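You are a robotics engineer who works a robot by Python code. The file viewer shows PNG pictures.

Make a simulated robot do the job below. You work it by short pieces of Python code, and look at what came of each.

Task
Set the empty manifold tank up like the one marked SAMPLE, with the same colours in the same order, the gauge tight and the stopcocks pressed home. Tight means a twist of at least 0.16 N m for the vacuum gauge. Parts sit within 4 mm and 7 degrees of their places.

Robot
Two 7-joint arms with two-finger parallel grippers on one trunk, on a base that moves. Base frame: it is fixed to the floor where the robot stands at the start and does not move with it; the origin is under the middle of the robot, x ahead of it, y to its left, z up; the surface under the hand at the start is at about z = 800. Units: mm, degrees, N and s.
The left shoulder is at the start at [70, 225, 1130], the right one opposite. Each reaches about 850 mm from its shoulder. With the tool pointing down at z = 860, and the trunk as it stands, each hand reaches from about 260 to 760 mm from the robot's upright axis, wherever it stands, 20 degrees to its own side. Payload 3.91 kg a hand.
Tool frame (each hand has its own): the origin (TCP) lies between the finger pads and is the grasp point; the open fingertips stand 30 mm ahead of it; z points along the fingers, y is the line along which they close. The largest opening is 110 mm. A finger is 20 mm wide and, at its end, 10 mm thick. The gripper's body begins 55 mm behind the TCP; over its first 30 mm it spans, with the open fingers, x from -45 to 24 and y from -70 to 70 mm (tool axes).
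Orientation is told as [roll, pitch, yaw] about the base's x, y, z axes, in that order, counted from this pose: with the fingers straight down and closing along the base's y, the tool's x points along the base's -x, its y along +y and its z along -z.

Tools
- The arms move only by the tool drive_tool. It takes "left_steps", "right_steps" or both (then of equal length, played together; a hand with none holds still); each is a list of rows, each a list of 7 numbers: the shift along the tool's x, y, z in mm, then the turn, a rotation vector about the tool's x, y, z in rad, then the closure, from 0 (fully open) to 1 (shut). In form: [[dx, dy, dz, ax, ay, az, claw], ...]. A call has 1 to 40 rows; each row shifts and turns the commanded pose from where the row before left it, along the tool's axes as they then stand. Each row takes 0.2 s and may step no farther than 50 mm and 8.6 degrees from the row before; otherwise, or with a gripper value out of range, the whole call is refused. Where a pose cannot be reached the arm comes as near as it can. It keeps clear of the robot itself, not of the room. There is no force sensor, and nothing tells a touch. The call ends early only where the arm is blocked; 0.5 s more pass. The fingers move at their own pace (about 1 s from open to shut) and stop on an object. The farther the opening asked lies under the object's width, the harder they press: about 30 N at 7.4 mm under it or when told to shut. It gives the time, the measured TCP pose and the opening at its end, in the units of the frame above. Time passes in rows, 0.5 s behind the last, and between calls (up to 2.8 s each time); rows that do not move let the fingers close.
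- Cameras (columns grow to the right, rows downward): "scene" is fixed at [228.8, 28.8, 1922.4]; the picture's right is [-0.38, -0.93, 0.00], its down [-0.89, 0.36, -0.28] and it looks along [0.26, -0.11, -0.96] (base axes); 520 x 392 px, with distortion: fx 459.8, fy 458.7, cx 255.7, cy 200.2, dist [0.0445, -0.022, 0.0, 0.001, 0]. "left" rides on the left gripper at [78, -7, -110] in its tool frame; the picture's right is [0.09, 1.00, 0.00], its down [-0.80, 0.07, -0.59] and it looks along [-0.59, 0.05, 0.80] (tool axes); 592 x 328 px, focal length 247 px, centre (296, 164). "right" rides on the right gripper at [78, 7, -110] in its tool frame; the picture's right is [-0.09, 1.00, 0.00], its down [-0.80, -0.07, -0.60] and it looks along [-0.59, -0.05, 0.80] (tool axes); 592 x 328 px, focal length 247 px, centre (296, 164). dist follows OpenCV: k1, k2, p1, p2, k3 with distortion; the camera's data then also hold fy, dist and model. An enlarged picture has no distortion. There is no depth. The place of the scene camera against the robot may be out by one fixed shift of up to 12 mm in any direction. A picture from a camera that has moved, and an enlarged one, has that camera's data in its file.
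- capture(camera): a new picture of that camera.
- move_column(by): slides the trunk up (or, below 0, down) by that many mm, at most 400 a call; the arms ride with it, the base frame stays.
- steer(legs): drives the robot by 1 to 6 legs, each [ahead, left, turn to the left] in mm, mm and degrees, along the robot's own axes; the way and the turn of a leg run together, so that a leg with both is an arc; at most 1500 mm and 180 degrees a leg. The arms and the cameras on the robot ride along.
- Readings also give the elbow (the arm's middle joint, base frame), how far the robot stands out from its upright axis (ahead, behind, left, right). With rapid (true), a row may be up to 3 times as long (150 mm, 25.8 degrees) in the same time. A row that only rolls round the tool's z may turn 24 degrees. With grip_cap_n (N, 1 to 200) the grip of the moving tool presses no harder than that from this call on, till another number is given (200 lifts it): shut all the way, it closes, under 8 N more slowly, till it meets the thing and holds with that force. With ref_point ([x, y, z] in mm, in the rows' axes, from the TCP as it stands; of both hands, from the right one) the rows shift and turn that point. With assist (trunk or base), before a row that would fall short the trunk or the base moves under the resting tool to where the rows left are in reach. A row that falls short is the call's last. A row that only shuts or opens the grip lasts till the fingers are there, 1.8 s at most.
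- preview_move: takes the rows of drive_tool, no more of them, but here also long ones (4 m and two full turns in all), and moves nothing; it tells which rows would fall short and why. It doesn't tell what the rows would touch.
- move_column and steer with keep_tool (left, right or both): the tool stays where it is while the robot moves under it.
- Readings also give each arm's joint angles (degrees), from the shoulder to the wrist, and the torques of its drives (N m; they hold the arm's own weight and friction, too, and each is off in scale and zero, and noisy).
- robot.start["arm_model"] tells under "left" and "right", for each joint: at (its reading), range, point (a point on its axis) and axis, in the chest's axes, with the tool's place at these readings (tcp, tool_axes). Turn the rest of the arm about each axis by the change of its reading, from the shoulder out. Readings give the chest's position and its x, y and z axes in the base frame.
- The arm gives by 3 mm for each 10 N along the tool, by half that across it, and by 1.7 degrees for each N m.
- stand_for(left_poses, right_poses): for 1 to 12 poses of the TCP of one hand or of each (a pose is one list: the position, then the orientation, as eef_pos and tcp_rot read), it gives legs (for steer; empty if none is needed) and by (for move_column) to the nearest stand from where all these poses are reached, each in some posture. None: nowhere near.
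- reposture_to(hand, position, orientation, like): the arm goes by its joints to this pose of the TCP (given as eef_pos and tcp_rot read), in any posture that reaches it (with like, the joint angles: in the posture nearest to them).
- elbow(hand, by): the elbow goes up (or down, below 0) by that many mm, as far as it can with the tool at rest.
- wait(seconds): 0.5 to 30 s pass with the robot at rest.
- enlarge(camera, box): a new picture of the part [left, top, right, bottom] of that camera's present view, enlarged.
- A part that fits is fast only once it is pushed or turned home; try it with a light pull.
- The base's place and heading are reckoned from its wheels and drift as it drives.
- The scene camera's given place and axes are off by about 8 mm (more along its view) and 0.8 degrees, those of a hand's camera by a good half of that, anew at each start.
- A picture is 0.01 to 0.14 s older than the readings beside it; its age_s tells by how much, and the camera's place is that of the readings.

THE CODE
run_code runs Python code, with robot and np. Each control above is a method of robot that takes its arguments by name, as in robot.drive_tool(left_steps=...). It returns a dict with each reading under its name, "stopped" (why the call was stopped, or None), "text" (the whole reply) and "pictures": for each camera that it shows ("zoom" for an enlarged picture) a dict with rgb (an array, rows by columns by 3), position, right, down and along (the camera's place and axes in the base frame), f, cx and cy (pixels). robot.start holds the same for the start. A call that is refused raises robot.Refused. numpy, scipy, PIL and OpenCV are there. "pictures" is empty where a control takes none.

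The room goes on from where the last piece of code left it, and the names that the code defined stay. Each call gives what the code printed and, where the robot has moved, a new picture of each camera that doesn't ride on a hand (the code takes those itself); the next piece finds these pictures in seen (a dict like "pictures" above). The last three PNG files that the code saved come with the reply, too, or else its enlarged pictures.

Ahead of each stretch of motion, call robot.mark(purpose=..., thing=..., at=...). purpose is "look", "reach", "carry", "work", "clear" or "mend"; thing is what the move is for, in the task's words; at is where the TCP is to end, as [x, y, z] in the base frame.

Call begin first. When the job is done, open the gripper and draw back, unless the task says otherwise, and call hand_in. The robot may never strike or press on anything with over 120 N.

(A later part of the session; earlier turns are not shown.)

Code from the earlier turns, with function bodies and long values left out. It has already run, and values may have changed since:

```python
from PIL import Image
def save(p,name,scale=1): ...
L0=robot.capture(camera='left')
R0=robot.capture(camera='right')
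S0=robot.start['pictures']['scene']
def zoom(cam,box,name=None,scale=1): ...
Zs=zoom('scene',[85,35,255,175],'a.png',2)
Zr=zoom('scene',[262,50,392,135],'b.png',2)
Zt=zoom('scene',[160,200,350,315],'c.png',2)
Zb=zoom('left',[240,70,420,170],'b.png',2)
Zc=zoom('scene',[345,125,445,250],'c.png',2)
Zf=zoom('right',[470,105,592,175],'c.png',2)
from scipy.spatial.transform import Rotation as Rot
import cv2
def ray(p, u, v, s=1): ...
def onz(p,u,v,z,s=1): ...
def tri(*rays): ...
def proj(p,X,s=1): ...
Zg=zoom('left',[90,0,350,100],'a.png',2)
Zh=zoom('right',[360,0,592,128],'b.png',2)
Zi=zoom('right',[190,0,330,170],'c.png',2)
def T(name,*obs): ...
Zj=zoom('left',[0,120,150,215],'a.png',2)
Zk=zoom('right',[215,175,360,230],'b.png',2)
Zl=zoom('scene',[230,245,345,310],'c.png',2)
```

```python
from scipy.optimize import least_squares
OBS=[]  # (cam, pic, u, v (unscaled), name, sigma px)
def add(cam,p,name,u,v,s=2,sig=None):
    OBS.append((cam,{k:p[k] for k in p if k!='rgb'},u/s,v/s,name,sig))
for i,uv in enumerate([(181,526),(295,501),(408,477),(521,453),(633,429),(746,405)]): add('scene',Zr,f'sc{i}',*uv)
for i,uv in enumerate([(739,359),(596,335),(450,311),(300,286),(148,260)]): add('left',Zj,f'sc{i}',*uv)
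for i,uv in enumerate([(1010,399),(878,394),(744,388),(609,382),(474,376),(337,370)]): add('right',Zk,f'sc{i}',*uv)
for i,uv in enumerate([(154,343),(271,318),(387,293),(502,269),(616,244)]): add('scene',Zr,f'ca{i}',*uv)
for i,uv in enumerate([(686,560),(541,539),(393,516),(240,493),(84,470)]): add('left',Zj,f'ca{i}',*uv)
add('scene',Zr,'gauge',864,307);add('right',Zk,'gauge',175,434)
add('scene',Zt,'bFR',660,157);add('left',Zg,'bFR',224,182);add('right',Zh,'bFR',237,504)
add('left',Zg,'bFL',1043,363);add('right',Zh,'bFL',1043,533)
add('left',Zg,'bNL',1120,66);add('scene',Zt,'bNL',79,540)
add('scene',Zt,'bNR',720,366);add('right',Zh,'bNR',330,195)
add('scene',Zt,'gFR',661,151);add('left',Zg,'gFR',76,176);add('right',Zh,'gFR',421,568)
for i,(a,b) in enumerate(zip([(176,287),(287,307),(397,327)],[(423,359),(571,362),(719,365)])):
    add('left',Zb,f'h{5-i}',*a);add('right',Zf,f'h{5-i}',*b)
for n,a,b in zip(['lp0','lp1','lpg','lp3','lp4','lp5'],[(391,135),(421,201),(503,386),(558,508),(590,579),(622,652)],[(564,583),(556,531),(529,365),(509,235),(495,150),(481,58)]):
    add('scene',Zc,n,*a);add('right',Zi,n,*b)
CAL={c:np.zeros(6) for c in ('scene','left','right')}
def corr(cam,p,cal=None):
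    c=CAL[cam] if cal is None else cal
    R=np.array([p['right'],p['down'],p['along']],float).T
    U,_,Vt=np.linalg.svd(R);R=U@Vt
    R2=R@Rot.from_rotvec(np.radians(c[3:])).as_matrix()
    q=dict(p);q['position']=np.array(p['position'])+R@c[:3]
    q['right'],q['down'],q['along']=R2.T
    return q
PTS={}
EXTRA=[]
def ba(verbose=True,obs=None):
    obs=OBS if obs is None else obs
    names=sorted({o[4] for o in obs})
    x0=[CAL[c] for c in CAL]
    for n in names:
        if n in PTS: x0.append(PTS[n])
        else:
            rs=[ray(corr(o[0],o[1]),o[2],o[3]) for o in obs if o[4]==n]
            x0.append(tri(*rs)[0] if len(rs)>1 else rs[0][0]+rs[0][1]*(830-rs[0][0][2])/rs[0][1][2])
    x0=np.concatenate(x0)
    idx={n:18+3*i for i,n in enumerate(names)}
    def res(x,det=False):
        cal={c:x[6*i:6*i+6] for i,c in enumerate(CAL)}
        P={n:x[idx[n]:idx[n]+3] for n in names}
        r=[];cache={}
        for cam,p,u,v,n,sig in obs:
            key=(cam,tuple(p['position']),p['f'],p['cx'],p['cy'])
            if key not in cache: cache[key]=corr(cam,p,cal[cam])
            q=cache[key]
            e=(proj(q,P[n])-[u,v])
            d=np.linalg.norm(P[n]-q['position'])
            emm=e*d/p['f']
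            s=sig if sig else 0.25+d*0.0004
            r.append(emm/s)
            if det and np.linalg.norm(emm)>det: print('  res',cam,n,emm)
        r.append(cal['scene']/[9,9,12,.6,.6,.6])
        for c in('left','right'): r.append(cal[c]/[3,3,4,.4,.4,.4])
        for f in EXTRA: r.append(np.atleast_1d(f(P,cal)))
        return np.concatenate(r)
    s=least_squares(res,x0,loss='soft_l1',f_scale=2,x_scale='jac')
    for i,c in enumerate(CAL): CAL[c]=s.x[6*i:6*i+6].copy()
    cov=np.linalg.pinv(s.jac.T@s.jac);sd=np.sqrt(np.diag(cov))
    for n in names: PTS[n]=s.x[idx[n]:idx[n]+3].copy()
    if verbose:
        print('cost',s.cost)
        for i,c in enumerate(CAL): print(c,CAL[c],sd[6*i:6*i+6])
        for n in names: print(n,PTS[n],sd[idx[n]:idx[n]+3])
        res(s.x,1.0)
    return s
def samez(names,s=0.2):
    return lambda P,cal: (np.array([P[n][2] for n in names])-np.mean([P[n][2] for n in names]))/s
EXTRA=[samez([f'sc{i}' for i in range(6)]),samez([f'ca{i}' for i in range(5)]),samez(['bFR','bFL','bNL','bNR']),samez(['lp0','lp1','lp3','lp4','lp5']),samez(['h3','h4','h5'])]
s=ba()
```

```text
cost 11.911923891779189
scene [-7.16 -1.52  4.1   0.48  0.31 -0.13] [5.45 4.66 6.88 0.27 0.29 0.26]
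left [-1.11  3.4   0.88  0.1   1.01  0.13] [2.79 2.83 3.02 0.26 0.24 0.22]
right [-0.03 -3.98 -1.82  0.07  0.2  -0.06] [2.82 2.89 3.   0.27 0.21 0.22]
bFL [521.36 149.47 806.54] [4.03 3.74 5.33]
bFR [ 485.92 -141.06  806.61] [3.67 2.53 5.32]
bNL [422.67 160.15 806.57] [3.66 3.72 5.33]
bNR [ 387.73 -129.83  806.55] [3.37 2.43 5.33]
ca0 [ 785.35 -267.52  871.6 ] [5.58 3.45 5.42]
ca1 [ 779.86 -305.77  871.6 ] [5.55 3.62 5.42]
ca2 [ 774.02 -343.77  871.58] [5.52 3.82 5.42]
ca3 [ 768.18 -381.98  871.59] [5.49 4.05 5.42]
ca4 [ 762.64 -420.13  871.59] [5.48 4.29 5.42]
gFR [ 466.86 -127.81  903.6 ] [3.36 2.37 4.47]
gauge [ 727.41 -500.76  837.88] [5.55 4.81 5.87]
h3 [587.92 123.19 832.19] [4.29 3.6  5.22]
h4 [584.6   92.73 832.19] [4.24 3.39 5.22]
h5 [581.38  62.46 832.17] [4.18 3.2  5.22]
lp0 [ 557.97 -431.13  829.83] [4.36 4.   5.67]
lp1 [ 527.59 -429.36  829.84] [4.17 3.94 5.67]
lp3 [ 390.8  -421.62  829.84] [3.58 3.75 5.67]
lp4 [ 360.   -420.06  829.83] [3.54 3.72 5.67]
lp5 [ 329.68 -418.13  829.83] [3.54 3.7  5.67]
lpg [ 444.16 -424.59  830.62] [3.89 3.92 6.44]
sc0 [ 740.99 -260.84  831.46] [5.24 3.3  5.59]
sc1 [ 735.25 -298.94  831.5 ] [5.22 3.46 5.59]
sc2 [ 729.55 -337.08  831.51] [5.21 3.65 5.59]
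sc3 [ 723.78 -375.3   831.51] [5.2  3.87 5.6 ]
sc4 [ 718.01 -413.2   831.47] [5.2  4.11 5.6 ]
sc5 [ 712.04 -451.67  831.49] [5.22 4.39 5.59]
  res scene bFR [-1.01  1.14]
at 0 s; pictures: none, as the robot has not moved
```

```python
from PIL import ImageDraw
R0m=np.array([[-1,0,0],[0,1,0],[0,0,-1]],float)
def rpy2R(rpy): return Rot.from_euler('xyz',rpy,degrees=True).as_matrix()@R0m
def R2rpy(R): return Rot.from_matrix(R@R0m.T).as_euler('xyz',degrees=True)
def pose(r,h): return np.array(r[h+'_eef_pos'],float),rpy2R(r[h+'_tcp_rot'])
print(L0.keys())
def overlay(cam,p,pts=(),lines=(),name='o.png',s=2,cal=True):
    im=Image.fromarray(np.asarray(p['rgb']).astype(np.uint8)); im=im.resize((im.width*s,im.height*s),Image.LANCZOS)
    d=ImageDraw.Draw(im); q=corr(cam,p) if cal else p
    for X in pts:
        u,v=proj(q,X,s); d.line([u-6,v,u+6,v],fill=(255,0,255)); d.line([u,v-6,u,v+6],fill=(255,0,255))
    for L in lines:
        uv=proj(q,np.array(L),s); d.line([tuple(a) for a in uv],fill=(255,255,0))
    im.save(name)
for h,nm in (('left','a.png'),('right','b.png')):
    t,R=pose(robot.start,h)
    z=zoom(h,[160,95,460,215])
    print(h,R.T@(z['position']-t),R.T@z['right'],R.T@z['down'],R.T@z['along'])
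    pts=[t+R@np.array([x,y,zz]) for x in(-10,10) for y in(-55,55,-65,65) for zz in (30,)]+[t+R@np.array([x,y,0]) for x in(-10,10) for y in(-55,55)]
    overlay(h,z,pts,name=nm)
print(robot.stand_for(right_poses=[[735,-260,860,0,0,-8],[722,-495,860,0,0,-8],[780,-267,890,0,0,82],[752,-455,890,0,0,82],[467,120,1030,0,0,83],[467,120,970,0,0,-7],[441,-100,1030,0,0,83]]))
```

```text
dict_keys(['stopped', 'text', 'taken', 'pictures'])
left [  77.39   -6.72 -108.39] [0.09 1.   0.  ] [-0.8   0.07 -0.59] [-0.59  0.05  0.8 ]
right [  77.19    7.69 -111.55] [-0.09  1.    0.  ] [-0.8  -0.07 -0.59] [-0.59 -0.05  0.8 ]
{'stopped': None, 'text': 'legs: [[150.0, -150.0, 0.0], [0.0, 0.0, 30.0]]\nby: 200.0', 'legs': [[150.0, -150.0, 0.0], [0.0, 0.0, 30.0]], 'by': 200.0, 'pictures': {}}
at 0 s; pictures: scene, a.png, b.png
```

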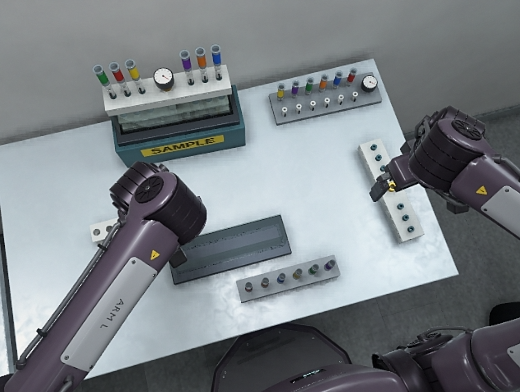

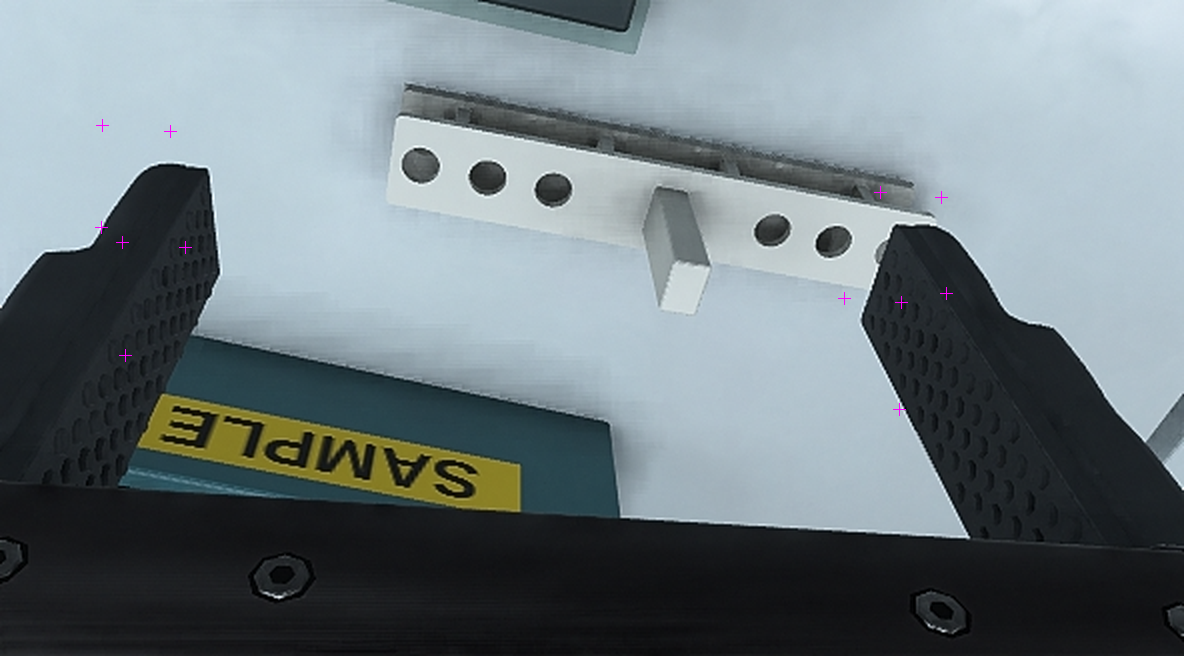

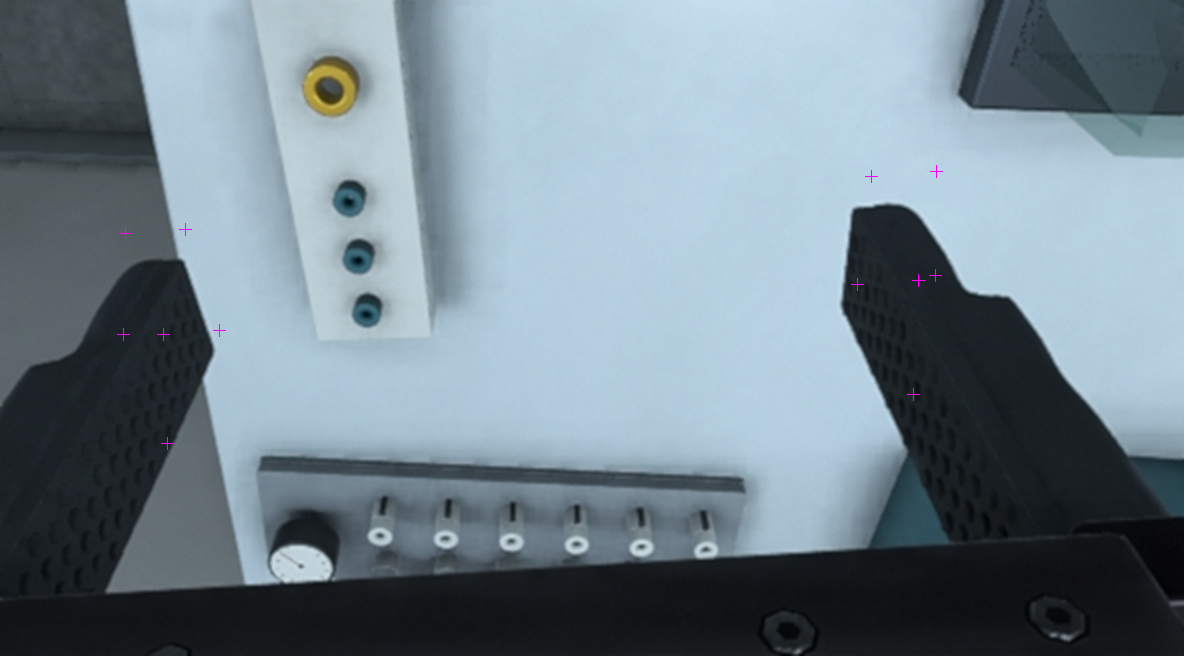

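```python
FZ={h:zoom(h,[160,95,460,215]) for h in('left','right')}
FC={'left':[(207,168),(219,272),(893,226),(862,320)],'right':[(183,260),(213,351),(853,209),(843,307)]}
FT=np.array([[10,-55,30],[-10,-55,30],[10,55,30],[-10,55,30]],float)
for h in FC:
    for i,uv in enumerate(FC[h]): add(h,FZ[h],f'F{h}{i}',*uv)
P0={h:pose(robot.start,h) for h in FC}
def fing(P,cal):
    r=[]
    for h in FC:
        t,R=P0[h]
        Q=np.array([R.T@(P[f'F{h}{i}']-t) for i in range(4)])-FT
        r+=list((Q/[1.0,0.5,1.5]).ravel())
        r+=list((Q[:,2]-Q[:,2].mean())/0.2)
        r+=[(Q[0,0]+Q[1,0])/0.4,(Q[2,0]+Q[3,0])/0.4,(Q[0,1]+Q[2,1])/0.4,(Q[1,1]+Q[3,1])/0.4]
    return np.array(r)
for h in FC:
    t,R=P0[h]
    for i in range(4): PTS[f'F{h}{i}']=t+R@FT[i]
EXTRA.append(fing)
add('scene',Zl,'tsFL',55,422);add('right',Zh,'tsFL',924,98)
add('scene',Zl,'tsFR',943,183);add('right',Zh,'tsFR',68,58)
s=ba()
for h in FC:
    t,R=P0[h];print([R.T@(PTS[f'F{h}{i}']-t) for i in range(4)])
Zm=zoom('right',[470,105,592,175],'a.png',2)
Zn=zoom('right',[530,120,592,175],'b.png',2)
Zo=zoom('right',[440,0,592,40],'c.png',2)
```

```text
cost 17.495621077894285
scene [-2.65  1.28 13.9   0.37  0.33 -0.06] [4.62 4.25 2.3  0.25 0.24 0.1 ]
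left [-5.05 -0.4  -3.11  0.24  0.97  0.2 ] [0.54 0.84 0.91 0.25 0.16 0.1 ]
right [ 1.74 -7.91 -4.89  0.09  0.2   0.01] [0.47 0.88 0.92 0.25 0.13 0.08]
Fleft0 [ 454.44   42.86 1098.09] [0.29 0.31 0.72]
Fleft1 [ 473.41   42.82 1098.03] [0.31 0.31 0.72]
Fleft2 [ 454.7   152.69 1098.48] [0.3  0.32 0.72]
Fleft3 [ 473.24  152.89 1098.45] [0.31 0.32 0.72]
Fright0 [ 372.24 -388.45 1093.2 ] [0.31 0.32 0.73]
Fright1 [ 391.   -388.67 1093.15] [0.31 0.32 0.73]
Fright2 [ 372.24 -278.66 1093.41] [0.31 0.31 0.72]
Fright3 [ 391.16 -278.44 1093.37] [0.31 0.31 0.72]
bFL [513.23 143.89 814.14] [1.54 1.01 1.72]
bFR [ 477.95 -141.91  814.22] [1.34 0.65 1.68]
bNL [416.14 154.58 814.17] [1.38 1.   1.71]
bNR [ 381.49 -130.71  814.15] [1.23 0.68 1.7 ]
ca0 [ 772.17 -266.44  877.83] [1.99 1.12 2.56]
ca1 [ 766.73 -304.04  877.83] [1.95 1.19 2.56]
ca2 [ 760.94 -341.4   877.81] [1.91 1.27 2.56]
ca3 [ 755.15 -378.96  877.82] [1.88 1.35 2.56]
ca4 [ 749.65 -416.48  877.82] [1.85 1.43 2.57]
gFR [ 459.39 -128.9   909.57] [0.94 0.46 1.2 ]
gauge [ 714.83 -495.61  844.72] [2.25 1.64 2.98]
h3 [578.68 117.96 839.31] [1.58 0.91 1.83]
h4 [575.37  87.99 839.31] [1.54 0.83 1.82]
h5 [572.15  58.21 839.28] [1.51 0.76 1.81]
lp0 [ 548.18 -426.9   837.36] [1.71 1.17 2.67]
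lp1 [ 518.37 -425.14  837.37] [1.58 1.12 2.67]
lp3 [ 384.1  -417.42  837.37] [1.18 0.96 2.67]
lp4 [ 353.86 -415.87  837.37] [1.16 0.93 2.68]
lp5 [ 324.1  -413.95  837.36] [1.19 0.9  2.67]
lpg [ 436.42 -420.34  838.28] [1.64 1.34 4.03]
sc0 [ 728.51 -259.84  838.46] [1.82 0.91 2.4 ]
sc1 [ 722.82 -297.29  838.51] [1.8  0.96 2.4 ]
sc2 [ 717.15 -334.77  838.51] [1.79 1.03 2.41]
sc3 [ 711.42 -372.34  838.52] [1.78 1.11 2.42]
sc4 [ 705.69 -409.58  838.49] [1.78 1.19 2.43]
sc5 [ 699.76 -447.34  838.5 ] [1.81 1.35 2.42]
tsFL [366.69  17.53 834.95] [1.25 1.04 1.79]
tsFR [ 336.84 -218.68  835.87] [1.17 0.66 2.14]
  res scene bFR [-0.9   1.05]
[array([  9.51, -54.95,  30.13]), array([ -9.46, -54.99,  30.17]), array([ 9.24, 54.89, 30.13]), array([-9.3 , 55.08, 30.13])]
[array([  9.4 , -54.9 ,  29.82]), array([ -9.35, -55.12,  29.84]), array([ 9.41, 54.89, 29.8 ]), array([-9.51, 55.11, 29.81])]
at 0 s; pictures: a.png, b.png, c.png
```

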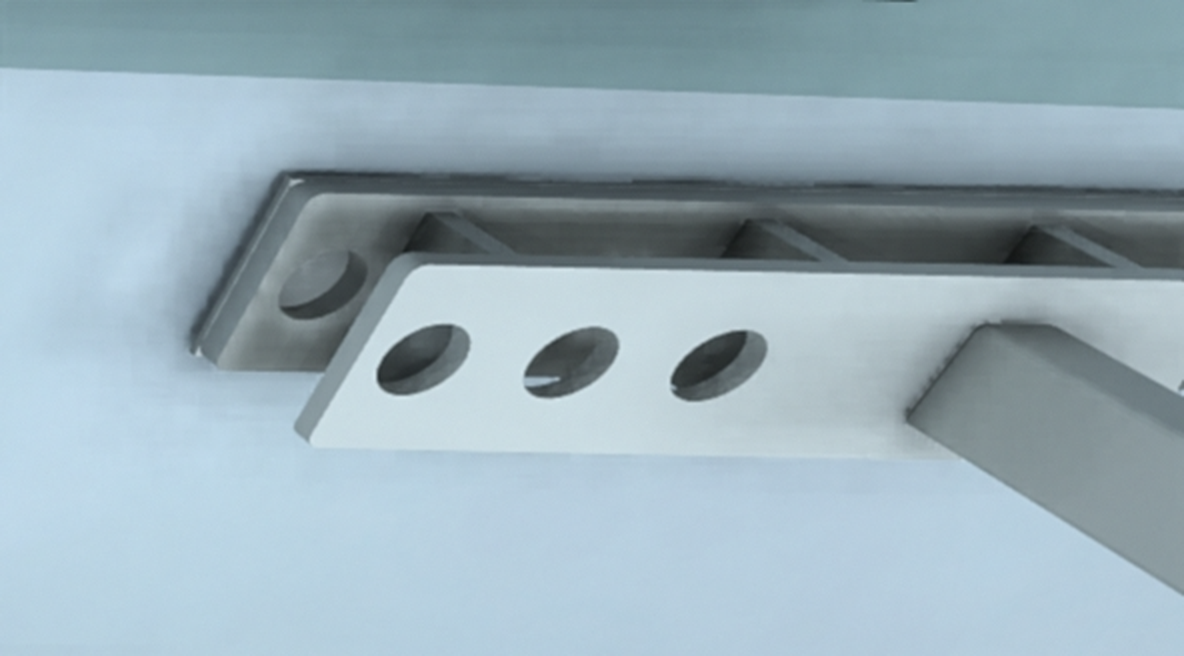

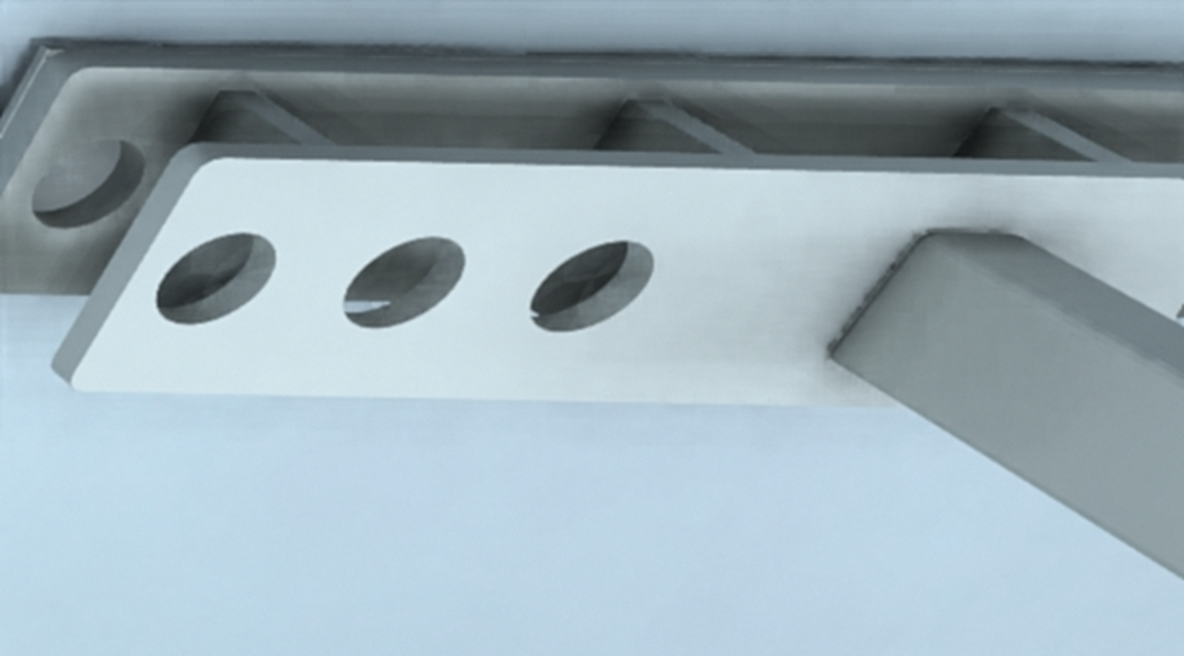

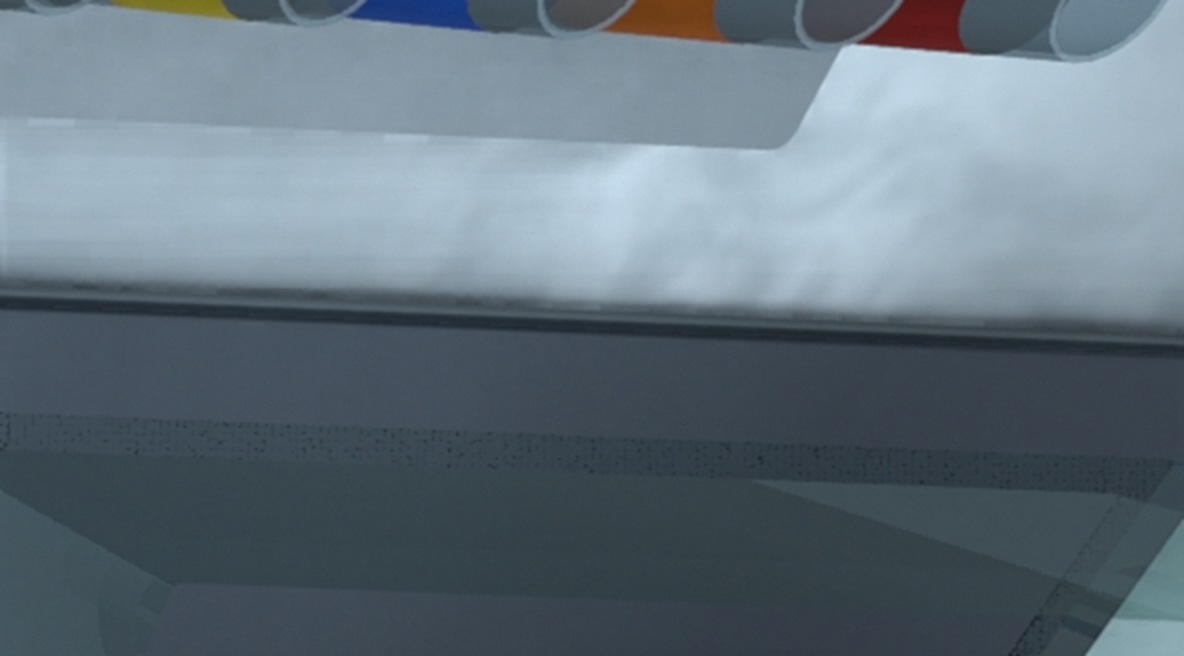

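```python
def cray(cam,p,u,v,s=2): return ray(corr(cam,p),u,v,s)
def conz(cam,p,u,v,z,s=2): return onz(corr(cam,p),u,v,z,s)
def zon(cam,p,u,v,X,s=2):
    o,d=cray(cam,p,u,v,s); t=((np.array(X[:2])-o[:2])@d[:2])/(d[:2]@d[:2]); Y=o+t*d; return Y[2],np.linalg.norm(Y[:2]-X[:2])
print('table',zon('right',Zh,220,489,PTS['bFR']),zon('right',Zh,308,187,PTS['bNR']))
print('lower hole',zon('right',Zm,322,285,PTS['h5']))
zr=PTS['h5'][2]
for uv in [(176,287),(145,287),(208,287),(761,395),(862,414),(137,203),(118,350),(1033,372),(568,322),(620,328),(545,395)]: print(uv,conz('left',Zb,*uv,zr))
pb=conz('left',Zb,568,322,zr);print('post top',zon('left',Zb,597,445,pb),zon('left',Zb,660,453,conz('left',Zb,622,330,zr)))
zp=zon('left',Zb,597,445,pb)[0]
for uv in[(597,445),(660,453),(634,537),(571,526)]:print('post',conz('left',Zb,*uv,zp))
print('tube red',tri(cray('scene',Zl,170,467),cray('right',Zo,1115,10)))
for uv in [(170,467),(320,423),(471,381),(625,341),(775,300),(924,259),(138,467),(202,467)]: print(conz('scene',Zl,*uv,885))
for uv in [(170,495),(314,455),(456,415),(598,376),(739,337),(881,298),(136,495),(204,495)]: print('hole',conz('scene',Zl,*uv,835))
print('glass',conz('left',Zg,1052,390,909.6),conz('left',Zg,1110,177,909.6),conz('left',Zg,76,176,909.6))
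print('glass foot outer',[conz('left',Zg,*uv,814.2) for uv in[(1073,128),(1027,303),(254,127)]],[conz('right',Zh,*uv,814.2) for uv in[(345,268),(286,452)]])
print('glass foot inner',[conz('left',Zg,*uv,814.2) for uv in[(1046,145),(1013,281),(268,110)]],[conz('right',Zh,*uv,814.2) for uv in[(358,293),(313,429)]])
print('table edge',[conz('scene',S0,*uv,800,2.5) for uv in[(1146,685),(220,945),(935,148)]])
print('lid',[conz('scene',Zc,*uv,829) for uv in[(301,123),(431,82),(704,683),(566,731)]])
print('lid',[conz('right',Zi,*uv,829) for uv in[(516,609),(626,606)]])
```

```text
table (np.float64(798.8938018610907), np.float64(0.06377622724465323)) (np.float64(798.2764950252556), np.float64(0.36326623418109205))
lower hole (np.float64(809.2930269834703), np.float64(0.1893153507675551))
(176, 287) [572.14  58.28 839.28]
(145, 287) [572.86  50.1  839.28]
(208, 287) [571.39  66.72 839.28]
(761, 395) [590.28 221.3  839.28]
(862, 414) [593.72 251.17 839.28]
(137, 203) [549.72  47.72 839.28]
(118, 350) [592.04  43.08 839.28]
(1033, 372) [576.63 295.   839.28]
(568, 322) [573.01 163.83 839.28]
(620, 328) [573.53 178.2  839.28]
(545, 395) [595.54 161.17 839.28]
post top (np.float64(904.7534018139936), np.float64(0.6418421349871496)) (np.float64(904.6914958819732), np.float64(0.2055304538268945))
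post [573.26 163.24 904.75]
post [574.12 178.65 904.75]
post [598.32 177.05 904.75]
post [596.45 160.94 904.75]
tube red (array([339.08,  -3.17, 904.03]), [1.1139141663981584, 1.113914166398146])
[339.96  -3.77 885.  ]
[336.   -41.57 885.  ]
[331.47 -79.66 885.  ]
[ 326.19 -118.47  885.  ]
[ 321.48 -156.7   885.  ]
[ 316.82 -194.93  885.  ]
[342.9    3.43 885.  ]
[337.03 -10.96 885.  ]
hole [338.69  -2.79 835.  ]
hole [334.17 -40.56 835.  ]
hole [329.81 -78.07 835.  ]
hole [ 325.19 -115.7   835.  ]
hole [ 320.65 -153.31  835.  ]
hole [ 315.98 -191.38  835.  ]
hole [341.95   5.21 835.  ]
hole [335.43 -10.8  835.  ]
glass [492.02 134.68 909.6 ] [434.38 141.2  909.6 ] [ 459.38 -128.82  909.6 ]
glass foot outer [array([435.19, 142.28, 814.2 ]), array([492.32, 134.95, 814.2 ]), array([ 460.29, -127.77,  814.2 ])] [array([ 402.82, -121.64,  814.2 ]), array([ 460.39, -128.28,  814.2 ])]
glass foot inner [array([441.04, 134.05, 814.2 ]), array([485.25, 128.85, 814.2 ]), array([ 454.79, -121.96,  814.2 ])] [array([ 410.66, -115.89,  814.2 ]), array([ 453.22, -120.85,  814.2 ])]
table edge [array([ 187.38, -480.77,  800.  ]), array([296.64, 401.34, 800.  ]), array([ 794.71, -559.01,  800.  ])]
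lid [array([ 569.57, -399.29,  829.  ]), array([ 565.95, -456.53,  829.  ]), array([ 301.6 , -440.61,  829.  ]), array([ 304.9 , -382.83,  829.  ])]
lid [array([ 566.96, -456.61,  829.  ]), array([ 570.11, -399.78,  829.  ])]
at 0 s; pictures: none, as the robot has not moved
```

```python
from scipy.spatial.transform import Slerp
CMD={h:dict(p=P0[h][0].copy(),R=P0[h][1].copy(),c=0.0) for h in P0}
LAST=robot.start
def Ry(yaw,roll=0,pitch=0): return rpy2R([roll,pitch,yaw])
def claw(mm): return float(np.clip(1-mm/110,0,1))
def poses2rows(h,ps,start=None):
    st=start or CMD[h]; p,R=st['p'],st['R']; rows=[]
    for q,Rq,c in ps:
        d=R.T@(q-p); a=Rot.from_matrix(R.T@Rq).as_rotvec()
        rows.append([float(x) for x in (*d,*a,c)]); p,R=q,Rq
    return rows
def path(h,wps,v=40,w=7.5,blend=25,start=None,acc=14,vend=None,cl=None):
    """wps: list of (pos,R or None). Rounded polyline, eased speed. cl: (c_end, frac0, frac1)"""
    st=start or CMD[h]
    P=[st['p']]+[np.array(a[0],float) for a in wps]; Rs=[st['R']]
    for a in wps: Rs.append(Rs[-1] if a[1] is None else a[1])
    n=len(P)-1
    ang=[np.degrees(Rot.from_matrix(Rs[i].T@Rs[i+1]).magnitude()) for i in range(n)]
    ln=[np.linalg.norm(P[i+1]-P[i]) for i in range(n)]
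    L=np.array([max(ln[i],ang[i]*v/w,1e-6) for i in range(n)]); S=np.r_[0,np.cumsum(L)]
    sl=Slerp(S,Rot.from_matrix(np.array(Rs)))
    def lin(s): return np.array([np.interp(s,S,[p[k] for p in P]) for k in range(3)])
    def pos(s):
        for i in range(1,n):
            b=min(blend,L[i-1]/2,L[i]/2)
            if abs(s-S[i])<b:
                u=(s-S[i]+b)/(2*b); return (1-u)**2*lin(S[i]-b)+2*u*(1-u)*P[i]+u*u*lin(S[i]+b)
        return lin(s)
    N=1
    while True:
        st_=np.array([min(v,acc*(k+0.8),acc*(N-k-0.2)) for k in range(N)])
        if st_.sum()>=S[-1]: break
        N+=1
    ss=np.minimum(np.cumsum(st_)*S[-1]/st_.sum(),S[-1])
    out=[]
    for k,s in enumerate(ss):
        c=st['c']
        if cl is not None:
            f=np.clip((s/S[-1]-cl[1])/max(cl[2]-cl[1],1e-6),0,1); c=cl[0] if f>0 else c
        out.append((pos(s),sl(s).as_matrix(),c))
    return out
def report(r,hs):
    for h in hs:
        t,R=pose(r,h); e=t-CMD[h]['p']; ea=np.degrees(Rot.from_matrix(R@CMD[h]['R'].T).as_rotvec())
        print(h,'t=%.1f'%r['time'],t,r[h+'_tcp_rot'],'open',r[h+'_opening'],'err',e,ea,'stopped',r['stopped'])
def run(left=None,right=None,quiet=False,**kw):
    global LAST
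    d={h:list(x) for h,x in(('left',left),('right',right)) if x}
    N=max(len(x) for x in d.values())
    for h in d: d[h]+= [d[h][-1]]*(N-len(d[h]))
    r=robot.drive_tool(**{h+'_steps':poses2rows(h,d[h]) for h in d},**kw)
    for h in d: CMD[h]=dict(p=d[h][-1][0].copy(),R=d[h][-1][1].copy(),c=d[h][-1][2])
    LAST=r
    if not quiet: report(r,d)
    if r['stopped']: print(r['text'])
    return r
def prev(h,ps,start=None):
    r=robot.preview_move(**{h+'_steps':poses2rows(h,ps,start)}); return r['text']
YT=-96.9
R=Ry(YT)
seq=[([330,-78,960],R),([330,-78,904],R),([330,-78,1030],R),([572,58,1030],R),([572,58,904],R),([597,281,1030],R),([597,281,904],R),([597,281,1030],R),([316,-191,1030],R),([316,-191,904],R)]
print(prev('left',[(np.array(a,float),b,0.7) for a,b in seq]))
R=Ry(-3.3)
seq=[([436,-420,1000],R),([436,-420,840],R),([436,-420,1000],R),([447,6,1000],Ry(83)),([447,6,945],Ry(83))]
print(prev('right',[(np.array(a,float),b,0.3) for a,b in seq]))
```

```text
left hand would fall short: row 9, 10 (row 9: the arm would meet the robot's body; short by 37.0 mm and 0.0 degrees; no clear posture reaches the last pose from here; it does with the base -71.0 mm ahead and -71.0 to the left; it does with the tool turned by [-12.0, -9.0, 0.0] degrees about the base axes; with assist the robot looks for a place from which the rows are in reach)
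right hand would fall short: row 4, 5 (row 4: joint 2, 5 at its end (1 is at the shoulder); short by 132.0 mm and 27.0 degrees; the last pose is in reach with the trunk moved by 150.0 mm; with assist the robot looks for a place from which the rows are in reach)
at 0 s; pictures: scene
```

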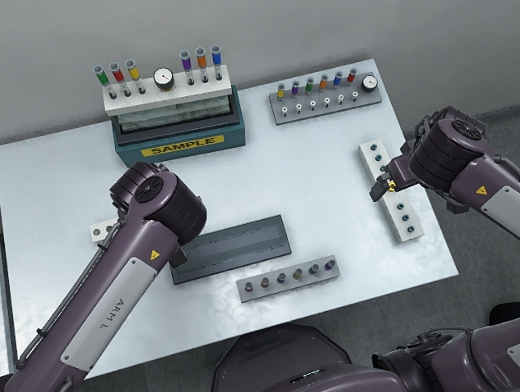

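```python
AM=robot.start['arm_model']
def fk(h,q):
    m=AM[h];Rr=np.eye(3);t=np.zeros(3);pts=[];axs=[]
    for i in range(7):
        a=np.array(m['axis'][i]);a=a/np.linalg.norm(a);p=np.array(m['point'][i])
        pw=Rr@p+t;aw=Rr@a;pts.append(pw);axs.append(aw)
        Q=cv2.Rodrigues(aw*np.radians(q[i]-m['at'][i]))[0]
        Rr=Q@Rr;t=Q@(t-pw)+pw
    return Rr@np.array(m['tcp'])+t,Rr@np.array(m['tool_axes']).T,np.array(pts),np.array(axs)
def ik(h,p,R,q0,it=60,mid=0.0):
    lo,hi=np.array(AM[h]['range']).T;q=np.array(q0,float)
    for k in range(it):
        t,Rq,pts,axs=fk(h,q)
        e=np.r_[p-t,200*cv2.Rodrigues(R@Rq.T)[0].ravel()]
        if np.linalg.norm(e)<0.3 and (mid==0 or k>25): break
        J=np.vstack([np.cross(axs,t-pts).T,200*axs.T])
        n=np.linalg.norm(e); 
        if n>100:e*=100/n
        free=np.ones(7)
        for _ in range(3):
            Jf=J*free
            Jp=Jf.T@np.linalg.inv(Jf@Jf.T+25*np.eye(6))
            dq=Jp@e
            if mid and k<it-10:
                x=(q-(lo+hi)/2)/((hi-lo)/2); dq+=free*((np.eye(7)-Jp@Jf)@(-mid*x**5))
            bad=((q<=lo+1e-6)&(dq<0))|((q>=hi-1e-6)&(dq>0))
            if not bad.any():break
            free[bad]=0
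        q=np.clip(q+np.degrees(dq),lo,hi)
    t,Rq,pts,axs=fk(h,q)
    err=np.linalg.norm(np.r_[p-t,200*cv2.Rodrigues(R@Rq.T)[0].ravel()])
    return q,err,pts
def follow(h,seq,chest,q0=None,verbose=False,yawb=0):
    q=np.array(AM[h]['at'] if q0 is None else q0,float);lo,hi=np.array(AM[h]['range']).T
    Rb=Rot.from_euler('z',yawb,degrees=True).as_matrix()
    t,Rq,_,_=fk(h,q);out=[]
    for p,R in seq:
        p=Rb.T@(np.array(p,float)-chest);R=Rb.T@R
        sl=Slerp([0,1],Rot.from_matrix([Rq,R]))
        for f in(0.33,0.66,1): q,err,pts=ik(h,t+(p-t)*f,sl(f).as_matrix(),q,it=45,mid=0.3)
        t,Rq=p,R;m=np.minimum(q-lo,hi-q)
        out.append((round(err),int(m.min()),int(m.argmin())+1))
        if verbose:print(p+chest,q.round(0),round(err,1),'elbow',pts[3]+chest)
    return out
RT=Ry(YT)
seqL=[([330,-78,960],RT),([330,-78,904],RT),([330,-78,1030],RT),([572,58,1030],RT),([572,58,904],RT),([597,281,1030],RT),([597,281,904],RT),([316,-191,1030],RT),([316,-191,904],RT),([585,170,900],Ry(-6.5)),([447,6,1020],Ry(-7))]
seqR=[([436,-420,1000],Ry(-3)),([436,-420,840],Ry(-3)),([436,-420,1000],Ry(-3)),([447,6,1000],Ry(83)),([447,6,945],Ry(83))]
for dz in(0,100,150,200,250,300):
    ch=np.array([3.4,-1,1129.4+dz])
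    print(dz,'L',follow('left',seqL,ch));print(dz,'R',follow('right',seqR,ch))
```

```text
0 L [(0, 20, 5), (0, 20, 5), (0, 19, 5), (0, 11, 5), (0, 12, 5), (0, 2, 5), (0, 7, 5), (0, 3, 2), (0, 0, 2), (0, 7, 5), (0, 7, 7)]
0 R [(0, 14, 2), (0, 24, 2), (0, 14, 2), (77, 0, 1), (165, 0, 3)]
100 L [(0, 19, 5), (0, 17, 5), (0, 20, 5), (0, 12, 5), (0, 13, 5), (0, 6, 5), (0, 10, 5), (0, 0, 2), (0, 0, 2), (0, 9, 5), (0, 5, 7)]
100 R [(0, 22, 2), (0, 7, 1), (0, 22, 2), (75, 0, 1), (87, 0, 1)]
150 L [(0, 18, 5), (0, 16, 5), (0, 19, 5), (0, 12, 5), (0, 13, 5), (0, 7, 5), (0, 12, 5), (0, 0, 2), (0, 0, 2), (0, 10, 5), (0, 6, 7)]
150 R [(0, 24, 2), (0, 0, 1), (0, 24, 2), (85, 0, 1), (103, 0, 1)]
200 L [(0, 16, 5), (0, 14, 5), (0, 18, 5), (0, 12, 5), (0, 13, 5), (0, 9, 5), (0, 14, 5), (0, 0, 2), (0, 0, 2), (0, 11, 5), (0, 8, 5)]
200 R [(0, 19, 1), (0, 9, 5), (0, 5, 5), (0, 16, 5), (0, 15, 5)]
250 L [(0, 14, 5), (0, 13, 5), (0, 16, 5), (0, 13, 5), (0, 15, 5), (0, 11, 5), (0, 17, 5), (0, 0, 2), (0, 0, 2), (0, 13, 5), (0, 8, 5)]
250 R [(0, 9, 1), (0, 19, 5), (0, 10, 5), (0, 15, 5), (0, 15, 5)]
300 L [(0, 13, 5), (0, 13, 5), (0, 15, 5), (0, 13, 5), (0, 12, 2), (0, 13, 5), (0, 17, 4), (0, 0, 2), (0, 3, 2), (0, 28, 2), (0, 10, 6)]
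300 R [(0, 0, 1), (0, 26, 5), (0, 14, 5), (0, 15, 5), (0, 15, 5)]
at 0 s; pictures: none, as the robot has not moved
```

```python
RS=Ry(-8.6);RC=Ry(81.4)
seqF=[([447,6,1000],Ry(83)),([715,-496,900],RS),([715,-496,845],RS),([447,6,1000],Ry(-7)),([728,-260,850],RS),([700,-447,850],RS),([461,118,1010],Ry(-7)),([433,-105,1010],Ry(-7)),([772,-266,950],RC),([772,-266,885],RC),([744,-454,950],RC),([744,-454,885],RC),([461,118,1110],Ry(83)),([461,118,1030],Ry(83)),([433,-105,1110],Ry(83))]
qR=[110,45,-90,90,-60,60,60]
import time
t0=time.time()
for dx,dy,dz in[(100,0,200),(120,-50,100),(120,-50,200),(150,0,200),(150,-50,100),(150,-50,200),(130,0,100)]:
    print(dx,dy,dz,follow('right',seqF,np.array([3.4+dx,-1+dy,1129.4+dz]),qR))
print(time.time()-t0)
follow('right',seqF,np.array([3.4+130,-1,1129.4+150]),qR,True);
```

```text
100 0 200 [(0, 17, 5), (20, 0, 3), (71, 0, 3), (43, 0, 5), (0, 15, 3), (0, 1, 3), (44, 0, 5), (27, 0, 5), (4, 0, 3), (37, 0, 3), (22, 0, 3), (145, 0, 3), (0, 14, 2), (0, 12, 2), (0, 11, 4)]
120 -50 100 [(0, 19, 5), (0, 7, 5), (0, 11, 5), (76, 0, 5), (0, 9, 5), (0, 10, 5), (64, 0, 2), (67, 0, 5), (0, 8, 5), (0, 11, 5), (0, 5, 5), (0, 10, 5), (0, 7, 2), (0, 5, 2), (0, 14, 4)]
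120 -50 200 [(0, 17, 5), (0, 18, 4), (0, 5, 3), (56, 0, 5), (0, 14, 5), (0, 15, 5), (47, 0, 5), (47, 0, 5), (0, 16, 5), (0, 0, 3), (0, 16, 5), (0, 4, 3), (0, 4, 2), (0, 3, 2), (0, 12, 4)]
150 0 200 [(0, 17, 5), (0, 16, 5), (0, 13, 3), (62, 0, 5), (0, 14, 5), (0, 17, 5), (66, 0, 5), (42, 0, 5), (0, 12, 5), (0, 15, 5), (0, 11, 5), (0, 17, 4), (0, 13, 2), (0, 11, 2), (0, 1, 4)]
150 -50 100 [(0, 19, 5), (0, 8, 5), (0, 11, 5), (91, 0, 5), (0, 9, 5), (0, 11, 5), (81, 0, 2), (80, 0, 5), (0, 9, 5), (0, 11, 5), (0, 6, 5), (0, 9, 5), (0, 7, 2), (0, 5, 2), (0, 9, 4)]
150 -50 200 [(0, 17, 5), (0, 14, 5), (0, 19, 5), (68, 0, 5), (0, 13, 5), (0, 16, 5), (61, 0, 5), (57, 0, 5), (0, 12, 5), (0, 14, 5), (0, 11, 5), (0, 16, 5), (0, 4, 2), (0, 2, 2), (0, 7, 4)]
130 0 100 [(0, 19, 5), (0, 7, 5), (0, 16, 5), (76, 0, 5), (0, 9, 5), (0, 10, 5), (73, 0, 5), (55, 0, 5), (0, 7, 5), (0, 10, 5), (0, 6, 5), (0, 14, 5), (0, 16, 2), (0, 14, 2), (0, 7, 4)]
8.275932312011719
[ 447.    6. 1000.] [ 110.    9. -111.  120.  -65.    9.  116.] 0.0 elbow [ 482.25 -255.63 1378.34]
[ 715. -496.  900.] [  82.   33. -121.   22.  -69.   29.   95.] 0.1 elbow [ 456.2  -375.62 1236.25]
[ 715. -496.  845.] [  76.   28. -136.   18.  -53.   43.  108.] 0.2 elbow [ 458.99 -355.48 1201.67]
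[ 447.    6. 1000.] [ 81.  24. -87. 112. -84.  -1. 172.] 67.7 elbow [ 479.56 -326.53 1237.88]
[ 728. -260.  850.] [ 74.  26. -94.  45. -72.  -2. 118.] 0.0 elbow [ 467.64 -337.64 1203.08]
[ 700. -447.  850.] [ 73.  39. -95.  35. -70.   5.  96.] 0.0 elbow [ 433.24 -400.16 1208.19]
[ 461.  118. 1010.] [ 90.  -7. -94.  82. -84.  10. 172.] 68.0 elbow [ 495.3  -169.71 1281.99]
[ 433. -105. 1010.] [ 84.  49. -87. 132. -84.   0. 172.] 47.5 elbow [ 411.99 -436.8  1258.83]
[ 772. -266.  950.] [  91.   18. -116.   37.  -74.   21.   31.] 0.0 elbow [ 490.42 -301.63 1275.18]
[ 772. -266.  885.] [  82.   13. -116.   25.  -70.   21.   27.] 0.1 elbow [ 492.3  -272.66 1229.69]
[ 744. -454.  950.] [  89.   29. -127.   25.  -72.   33.   10.] 0.1 elbow [ 470.04 -355.85 1266.05]
[ 744. -454.  885.] [  82.   25. -137.   20.  -58.   43.   20.] 0.2 elbow [ 472.91 -338.71 1226.81]
[ 461.  118. 1110.] [ 127.   -7. -103.  100.  -65.   33.  118.] 0.0 elbow [ 437.87 -166.95 1454.27]
[ 461.  118. 1030.] [ 114.  -10. -106.   99.  -66.   20.  117.] 0.0 elbow [ 469.36 -155.28 1393.52]
[ 433. -105. 1110.] [ 131.   36. -107.  139.  -71.   28.  109.] 0.0 elbow [ 394.25 -387.89 1441.34]
at 0 s; pictures: none, as the robot has not moved
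```

```python
Zw=zoom('scene',[390,80,520,178],'a.png',2)
Zx=zoom('scene',[200,300,400,392],'b.png',2)
Zy=zoom('scene',[375,195,435,250],'c.png',2)
RP=R0['pictures']['right']
print([conz('right',RP,*uv,0) for uv in[(0,200),(390,215)]])
print([conz('scene',S0,*uv,0,2.5) for uv in[(1015,345),(1295,275)]])
# sample
for n,uv in dict(green=(118,192),blue=(773,75),gauge=(481,229),lidNL=(160,422),lidNR=(862,300),lidFR=(834,164),lidFL=(139,289),baseNL=(225,606),baseNR=(908,478)).items():
    print(n,[conz('scene',Zs,*uv,z).round(1) for z in(880,1000,1070)])
```

```text
[array([  653.61, -1886.8 ,     0.  ]), array([ 781.72, -896.63,    0.  ])]
[array([ 779.21, -936.17,    0.  ]), array([  711.13, -1468.4 ,    -0.  ])]
green [array([990.5, 146.4, 880. ]), array([ 902.1,  132.9, 1000. ]), array([ 850.5,  125. , 1070. ])]
blue [array([ 936.8, -151.4,  880. ]), array([ 854.7, -130.2, 1000. ]), array([ 806.7, -117.8, 1070. ])]
gauge [array([910.7,  -0.1, 880. ]), array([ 831.5,    3.4, 1000. ]), array([ 785.4,    5.5, 1070. ])]
lidNL [array([871.9, 162.5, 880. ]), array([ 797.3,  147.1, 1000. ]), array([ 753.7,  138.1, 1070. ])]
lidNR [array([ 812.2, -146.8,  880. ]), array([ 744.6, -126.2, 1000. ]), array([ 705.1, -114.1, 1070. ])]
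lidFR [array([ 882.3, -160.5,  880. ]), array([ 806.5, -138.2, 1000. ]), array([ 762.2, -125.2, 1070. ])]
lidFL [array([939.1, 152. , 880. ]), array([ 856.6,  137.8, 1000. ]), array([ 808.5,  129.5, 1070. ])]
baseNL [array([776.6, 162.3, 880. ]), array([ 713.1,  146.9, 1000. ]), array([ 676.1,  137.9, 1070. ])]
baseNR [array([ 722.6, -133.5,  880. ]), array([ 665.4, -114.4, 1000. ]), array([ 632. , -103.2, 1070. ])]
at 0 s; pictures: a.png, b.png, c.png
```

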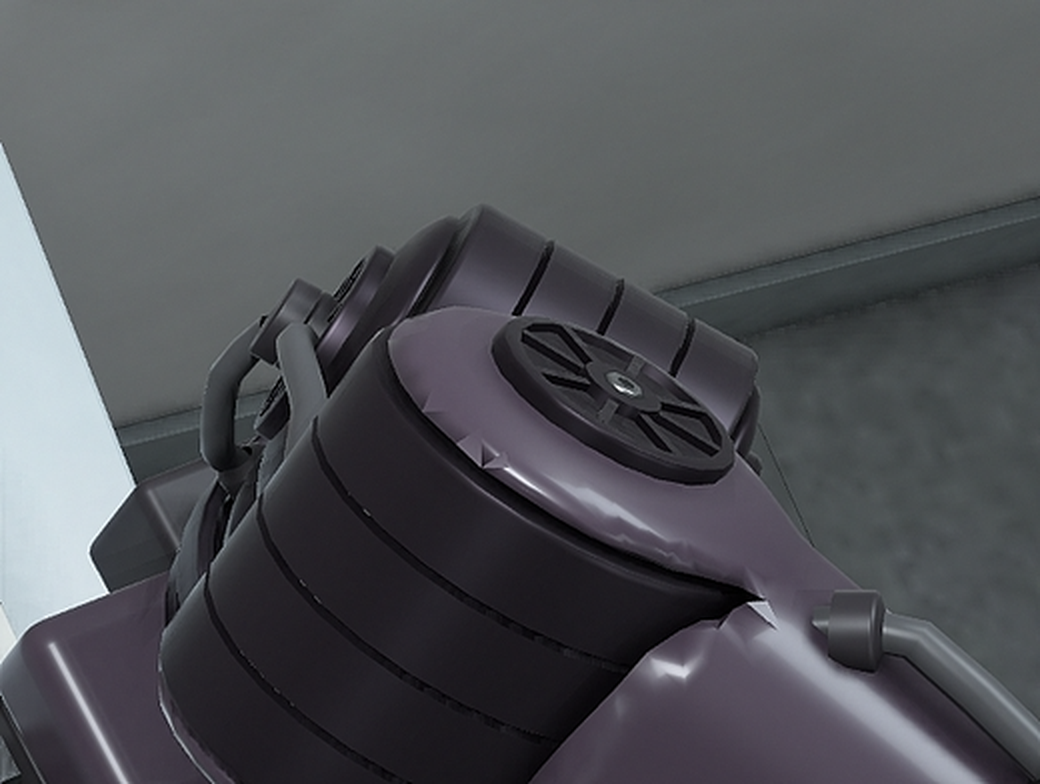

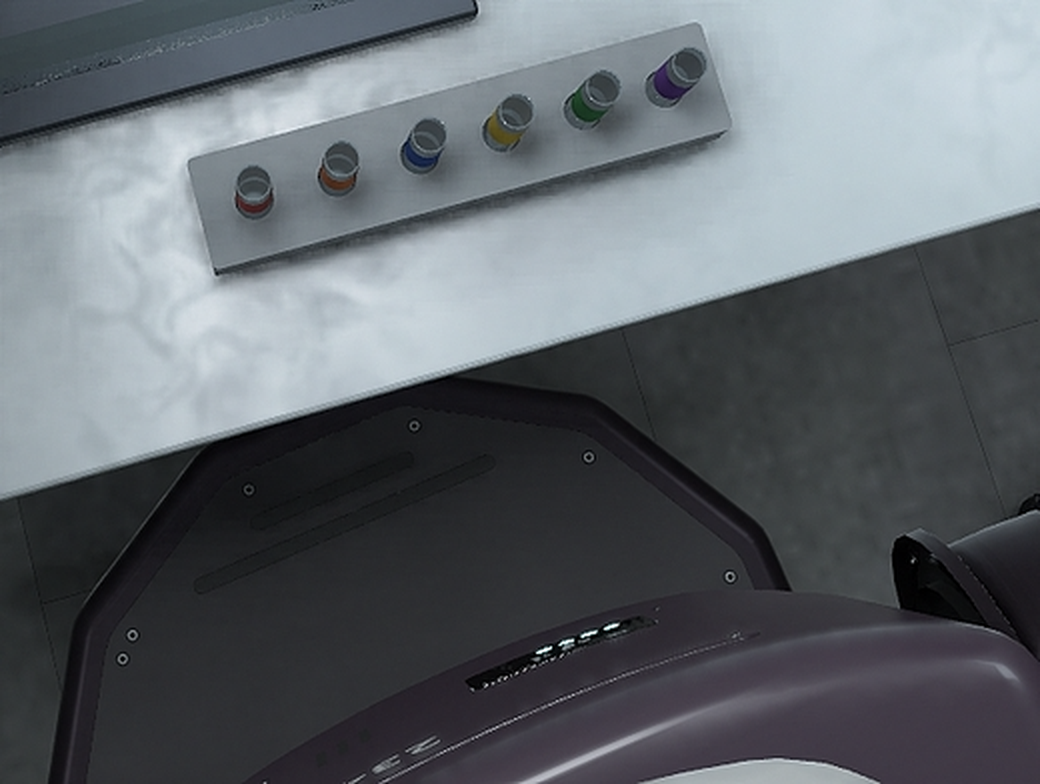

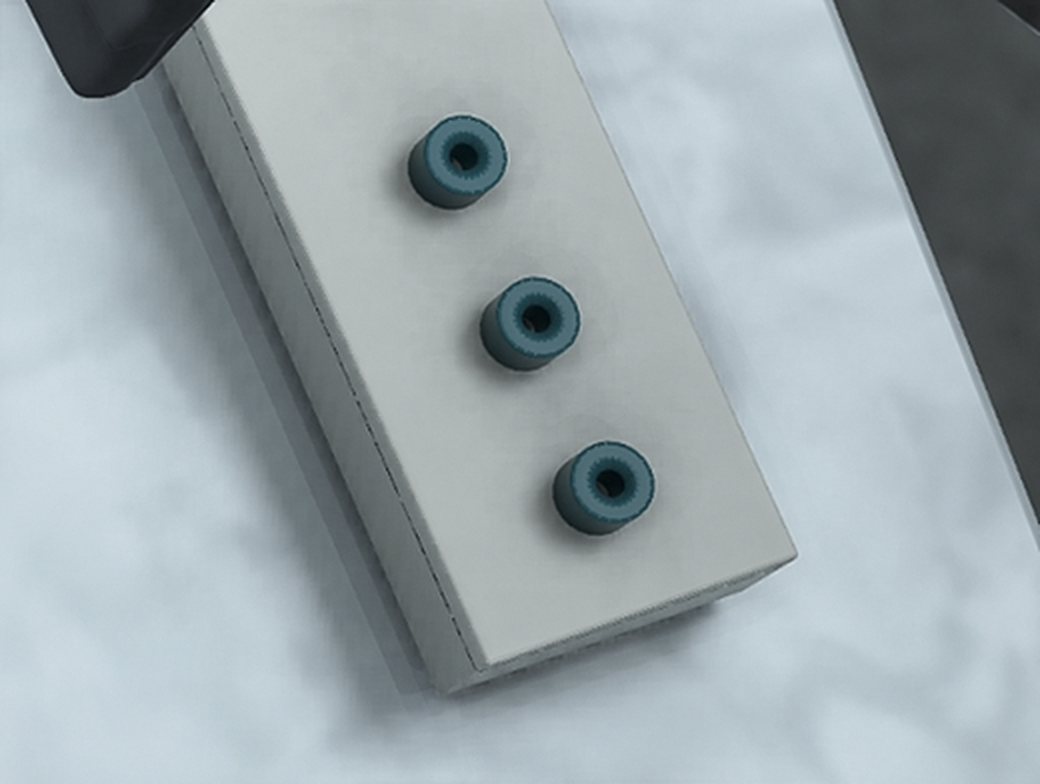

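```python
print([conz('scene',Zx,560,612,z).round(0) for z in(1000,1100,1200,1300)])
def prev2(l,r):
    return robot.preview_move(left_steps=poses2rows('left',l),right_steps=poses2rows('right',r))['text']
A=lambda *a:np.array(a,float)
for tgt in([316,-191],[320.6,-153],[325,-116]):
    l=[(A(330,-78,1000),RT,.7),(A(*tgt,1030),RT,.7),(A(*tgt,904),RT,.7)]
    r=[(A(436,-460,1100),Ry(-3),0)]*3
    print(tgt,prev2(l,r))
    print(tgt,prev('left',l))
follow('left',[([330,-78,1000],RT),([316,-191,1030],RT),([316,-191,904],RT)],A(3.4,-1,1129.4),None,True)
follow('left',[([330,-78,1000],RT),([316,-191,1030],RT),([316,-191,904],RT)],A(3.4,-1,1329.4),None,True)
```

```text
[array([ 147.,  -44., 1000.]), array([ 157.,  -36., 1100.]), array([ 166.,  -28., 1200.]), array([ 175.,  -20., 1300.])]
[316, -191] left hand would fall short: row 2, 3 (row 2: the arm would meet the robot's body; short by 36.0 mm and 0.0 degrees; no clear posture reaches the last pose from here; it does with the base -71.0 mm ahead and -71.0 to the left; it does with the tool turned by [-12.0, -9.0, 0.0] degrees about the base axes; with assist the robot looks for a place from which the rows are in reach)
[316, -191] left hand would fall short: row 2, 3 (row 2: the arm would meet the robot's body; short by 36.0 mm and 0.0 degrees; no clear posture reaches the last pose from here; it does with the base -71.0 mm ahead and -71.0 to the left; it does with the tool turned by [-12.0, -9.0, 0.0] degrees about the base axes; with assist the robot looks for a place from which the rows are in reach)
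[320.6, -153] left hand would fall short: row 3 (row 3: the arm would meet the robot's body; short by 95.0 mm and 0.0 degrees; another posture of the arm reaches the last pose; with assist the robot looks for a place from which the rows are in reach)
[320.6, -153] left hand would fall short: row 3 (row 3: the arm would meet the robot's body; short by 95.0 mm and 0.0 degrees; another posture of the arm reaches the last pose; with assist the robot looks for a place from which the rows are in reach)
[325, -116] every row is in reach
[325, -116] every row is in reach
[ 330.  -78. 1000.] [ 134.    1. -102.  107.  -64.   38.  104.] 0.0 elbow [ 289.57  210.85 1334.15]
[ 316. -191. 1030.] [ 140.  -20. -101.   84.  -63.   49.  104.] 0.0 elbow [ 250.4   106.28 1338.45]
[ 316. -191.  904.] [ 119.  -23. -105.   85.  -65.   28.  104.] 0.1 elbow [ 307.55   90.33 1254.7 ]
[ 330.  -78. 1000.] [ 100.   -4. -111.  102.  -66.    6.   99.] 0.0 elbow [ 363.74  183.7  1376.57]
[ 316. -191. 1030.] [  95.  -23. -101.   79.  -78.    7.   95.] 0.2 elbow [ 337.38   89.81 1350.09]
[ 316. -191.  904.] [  67.  -23. -101.   63.  -79.  -18.   79.] 0.1 elbow [ 316.18   89.65 1223.44]
at 0 s; pictures: scene
```

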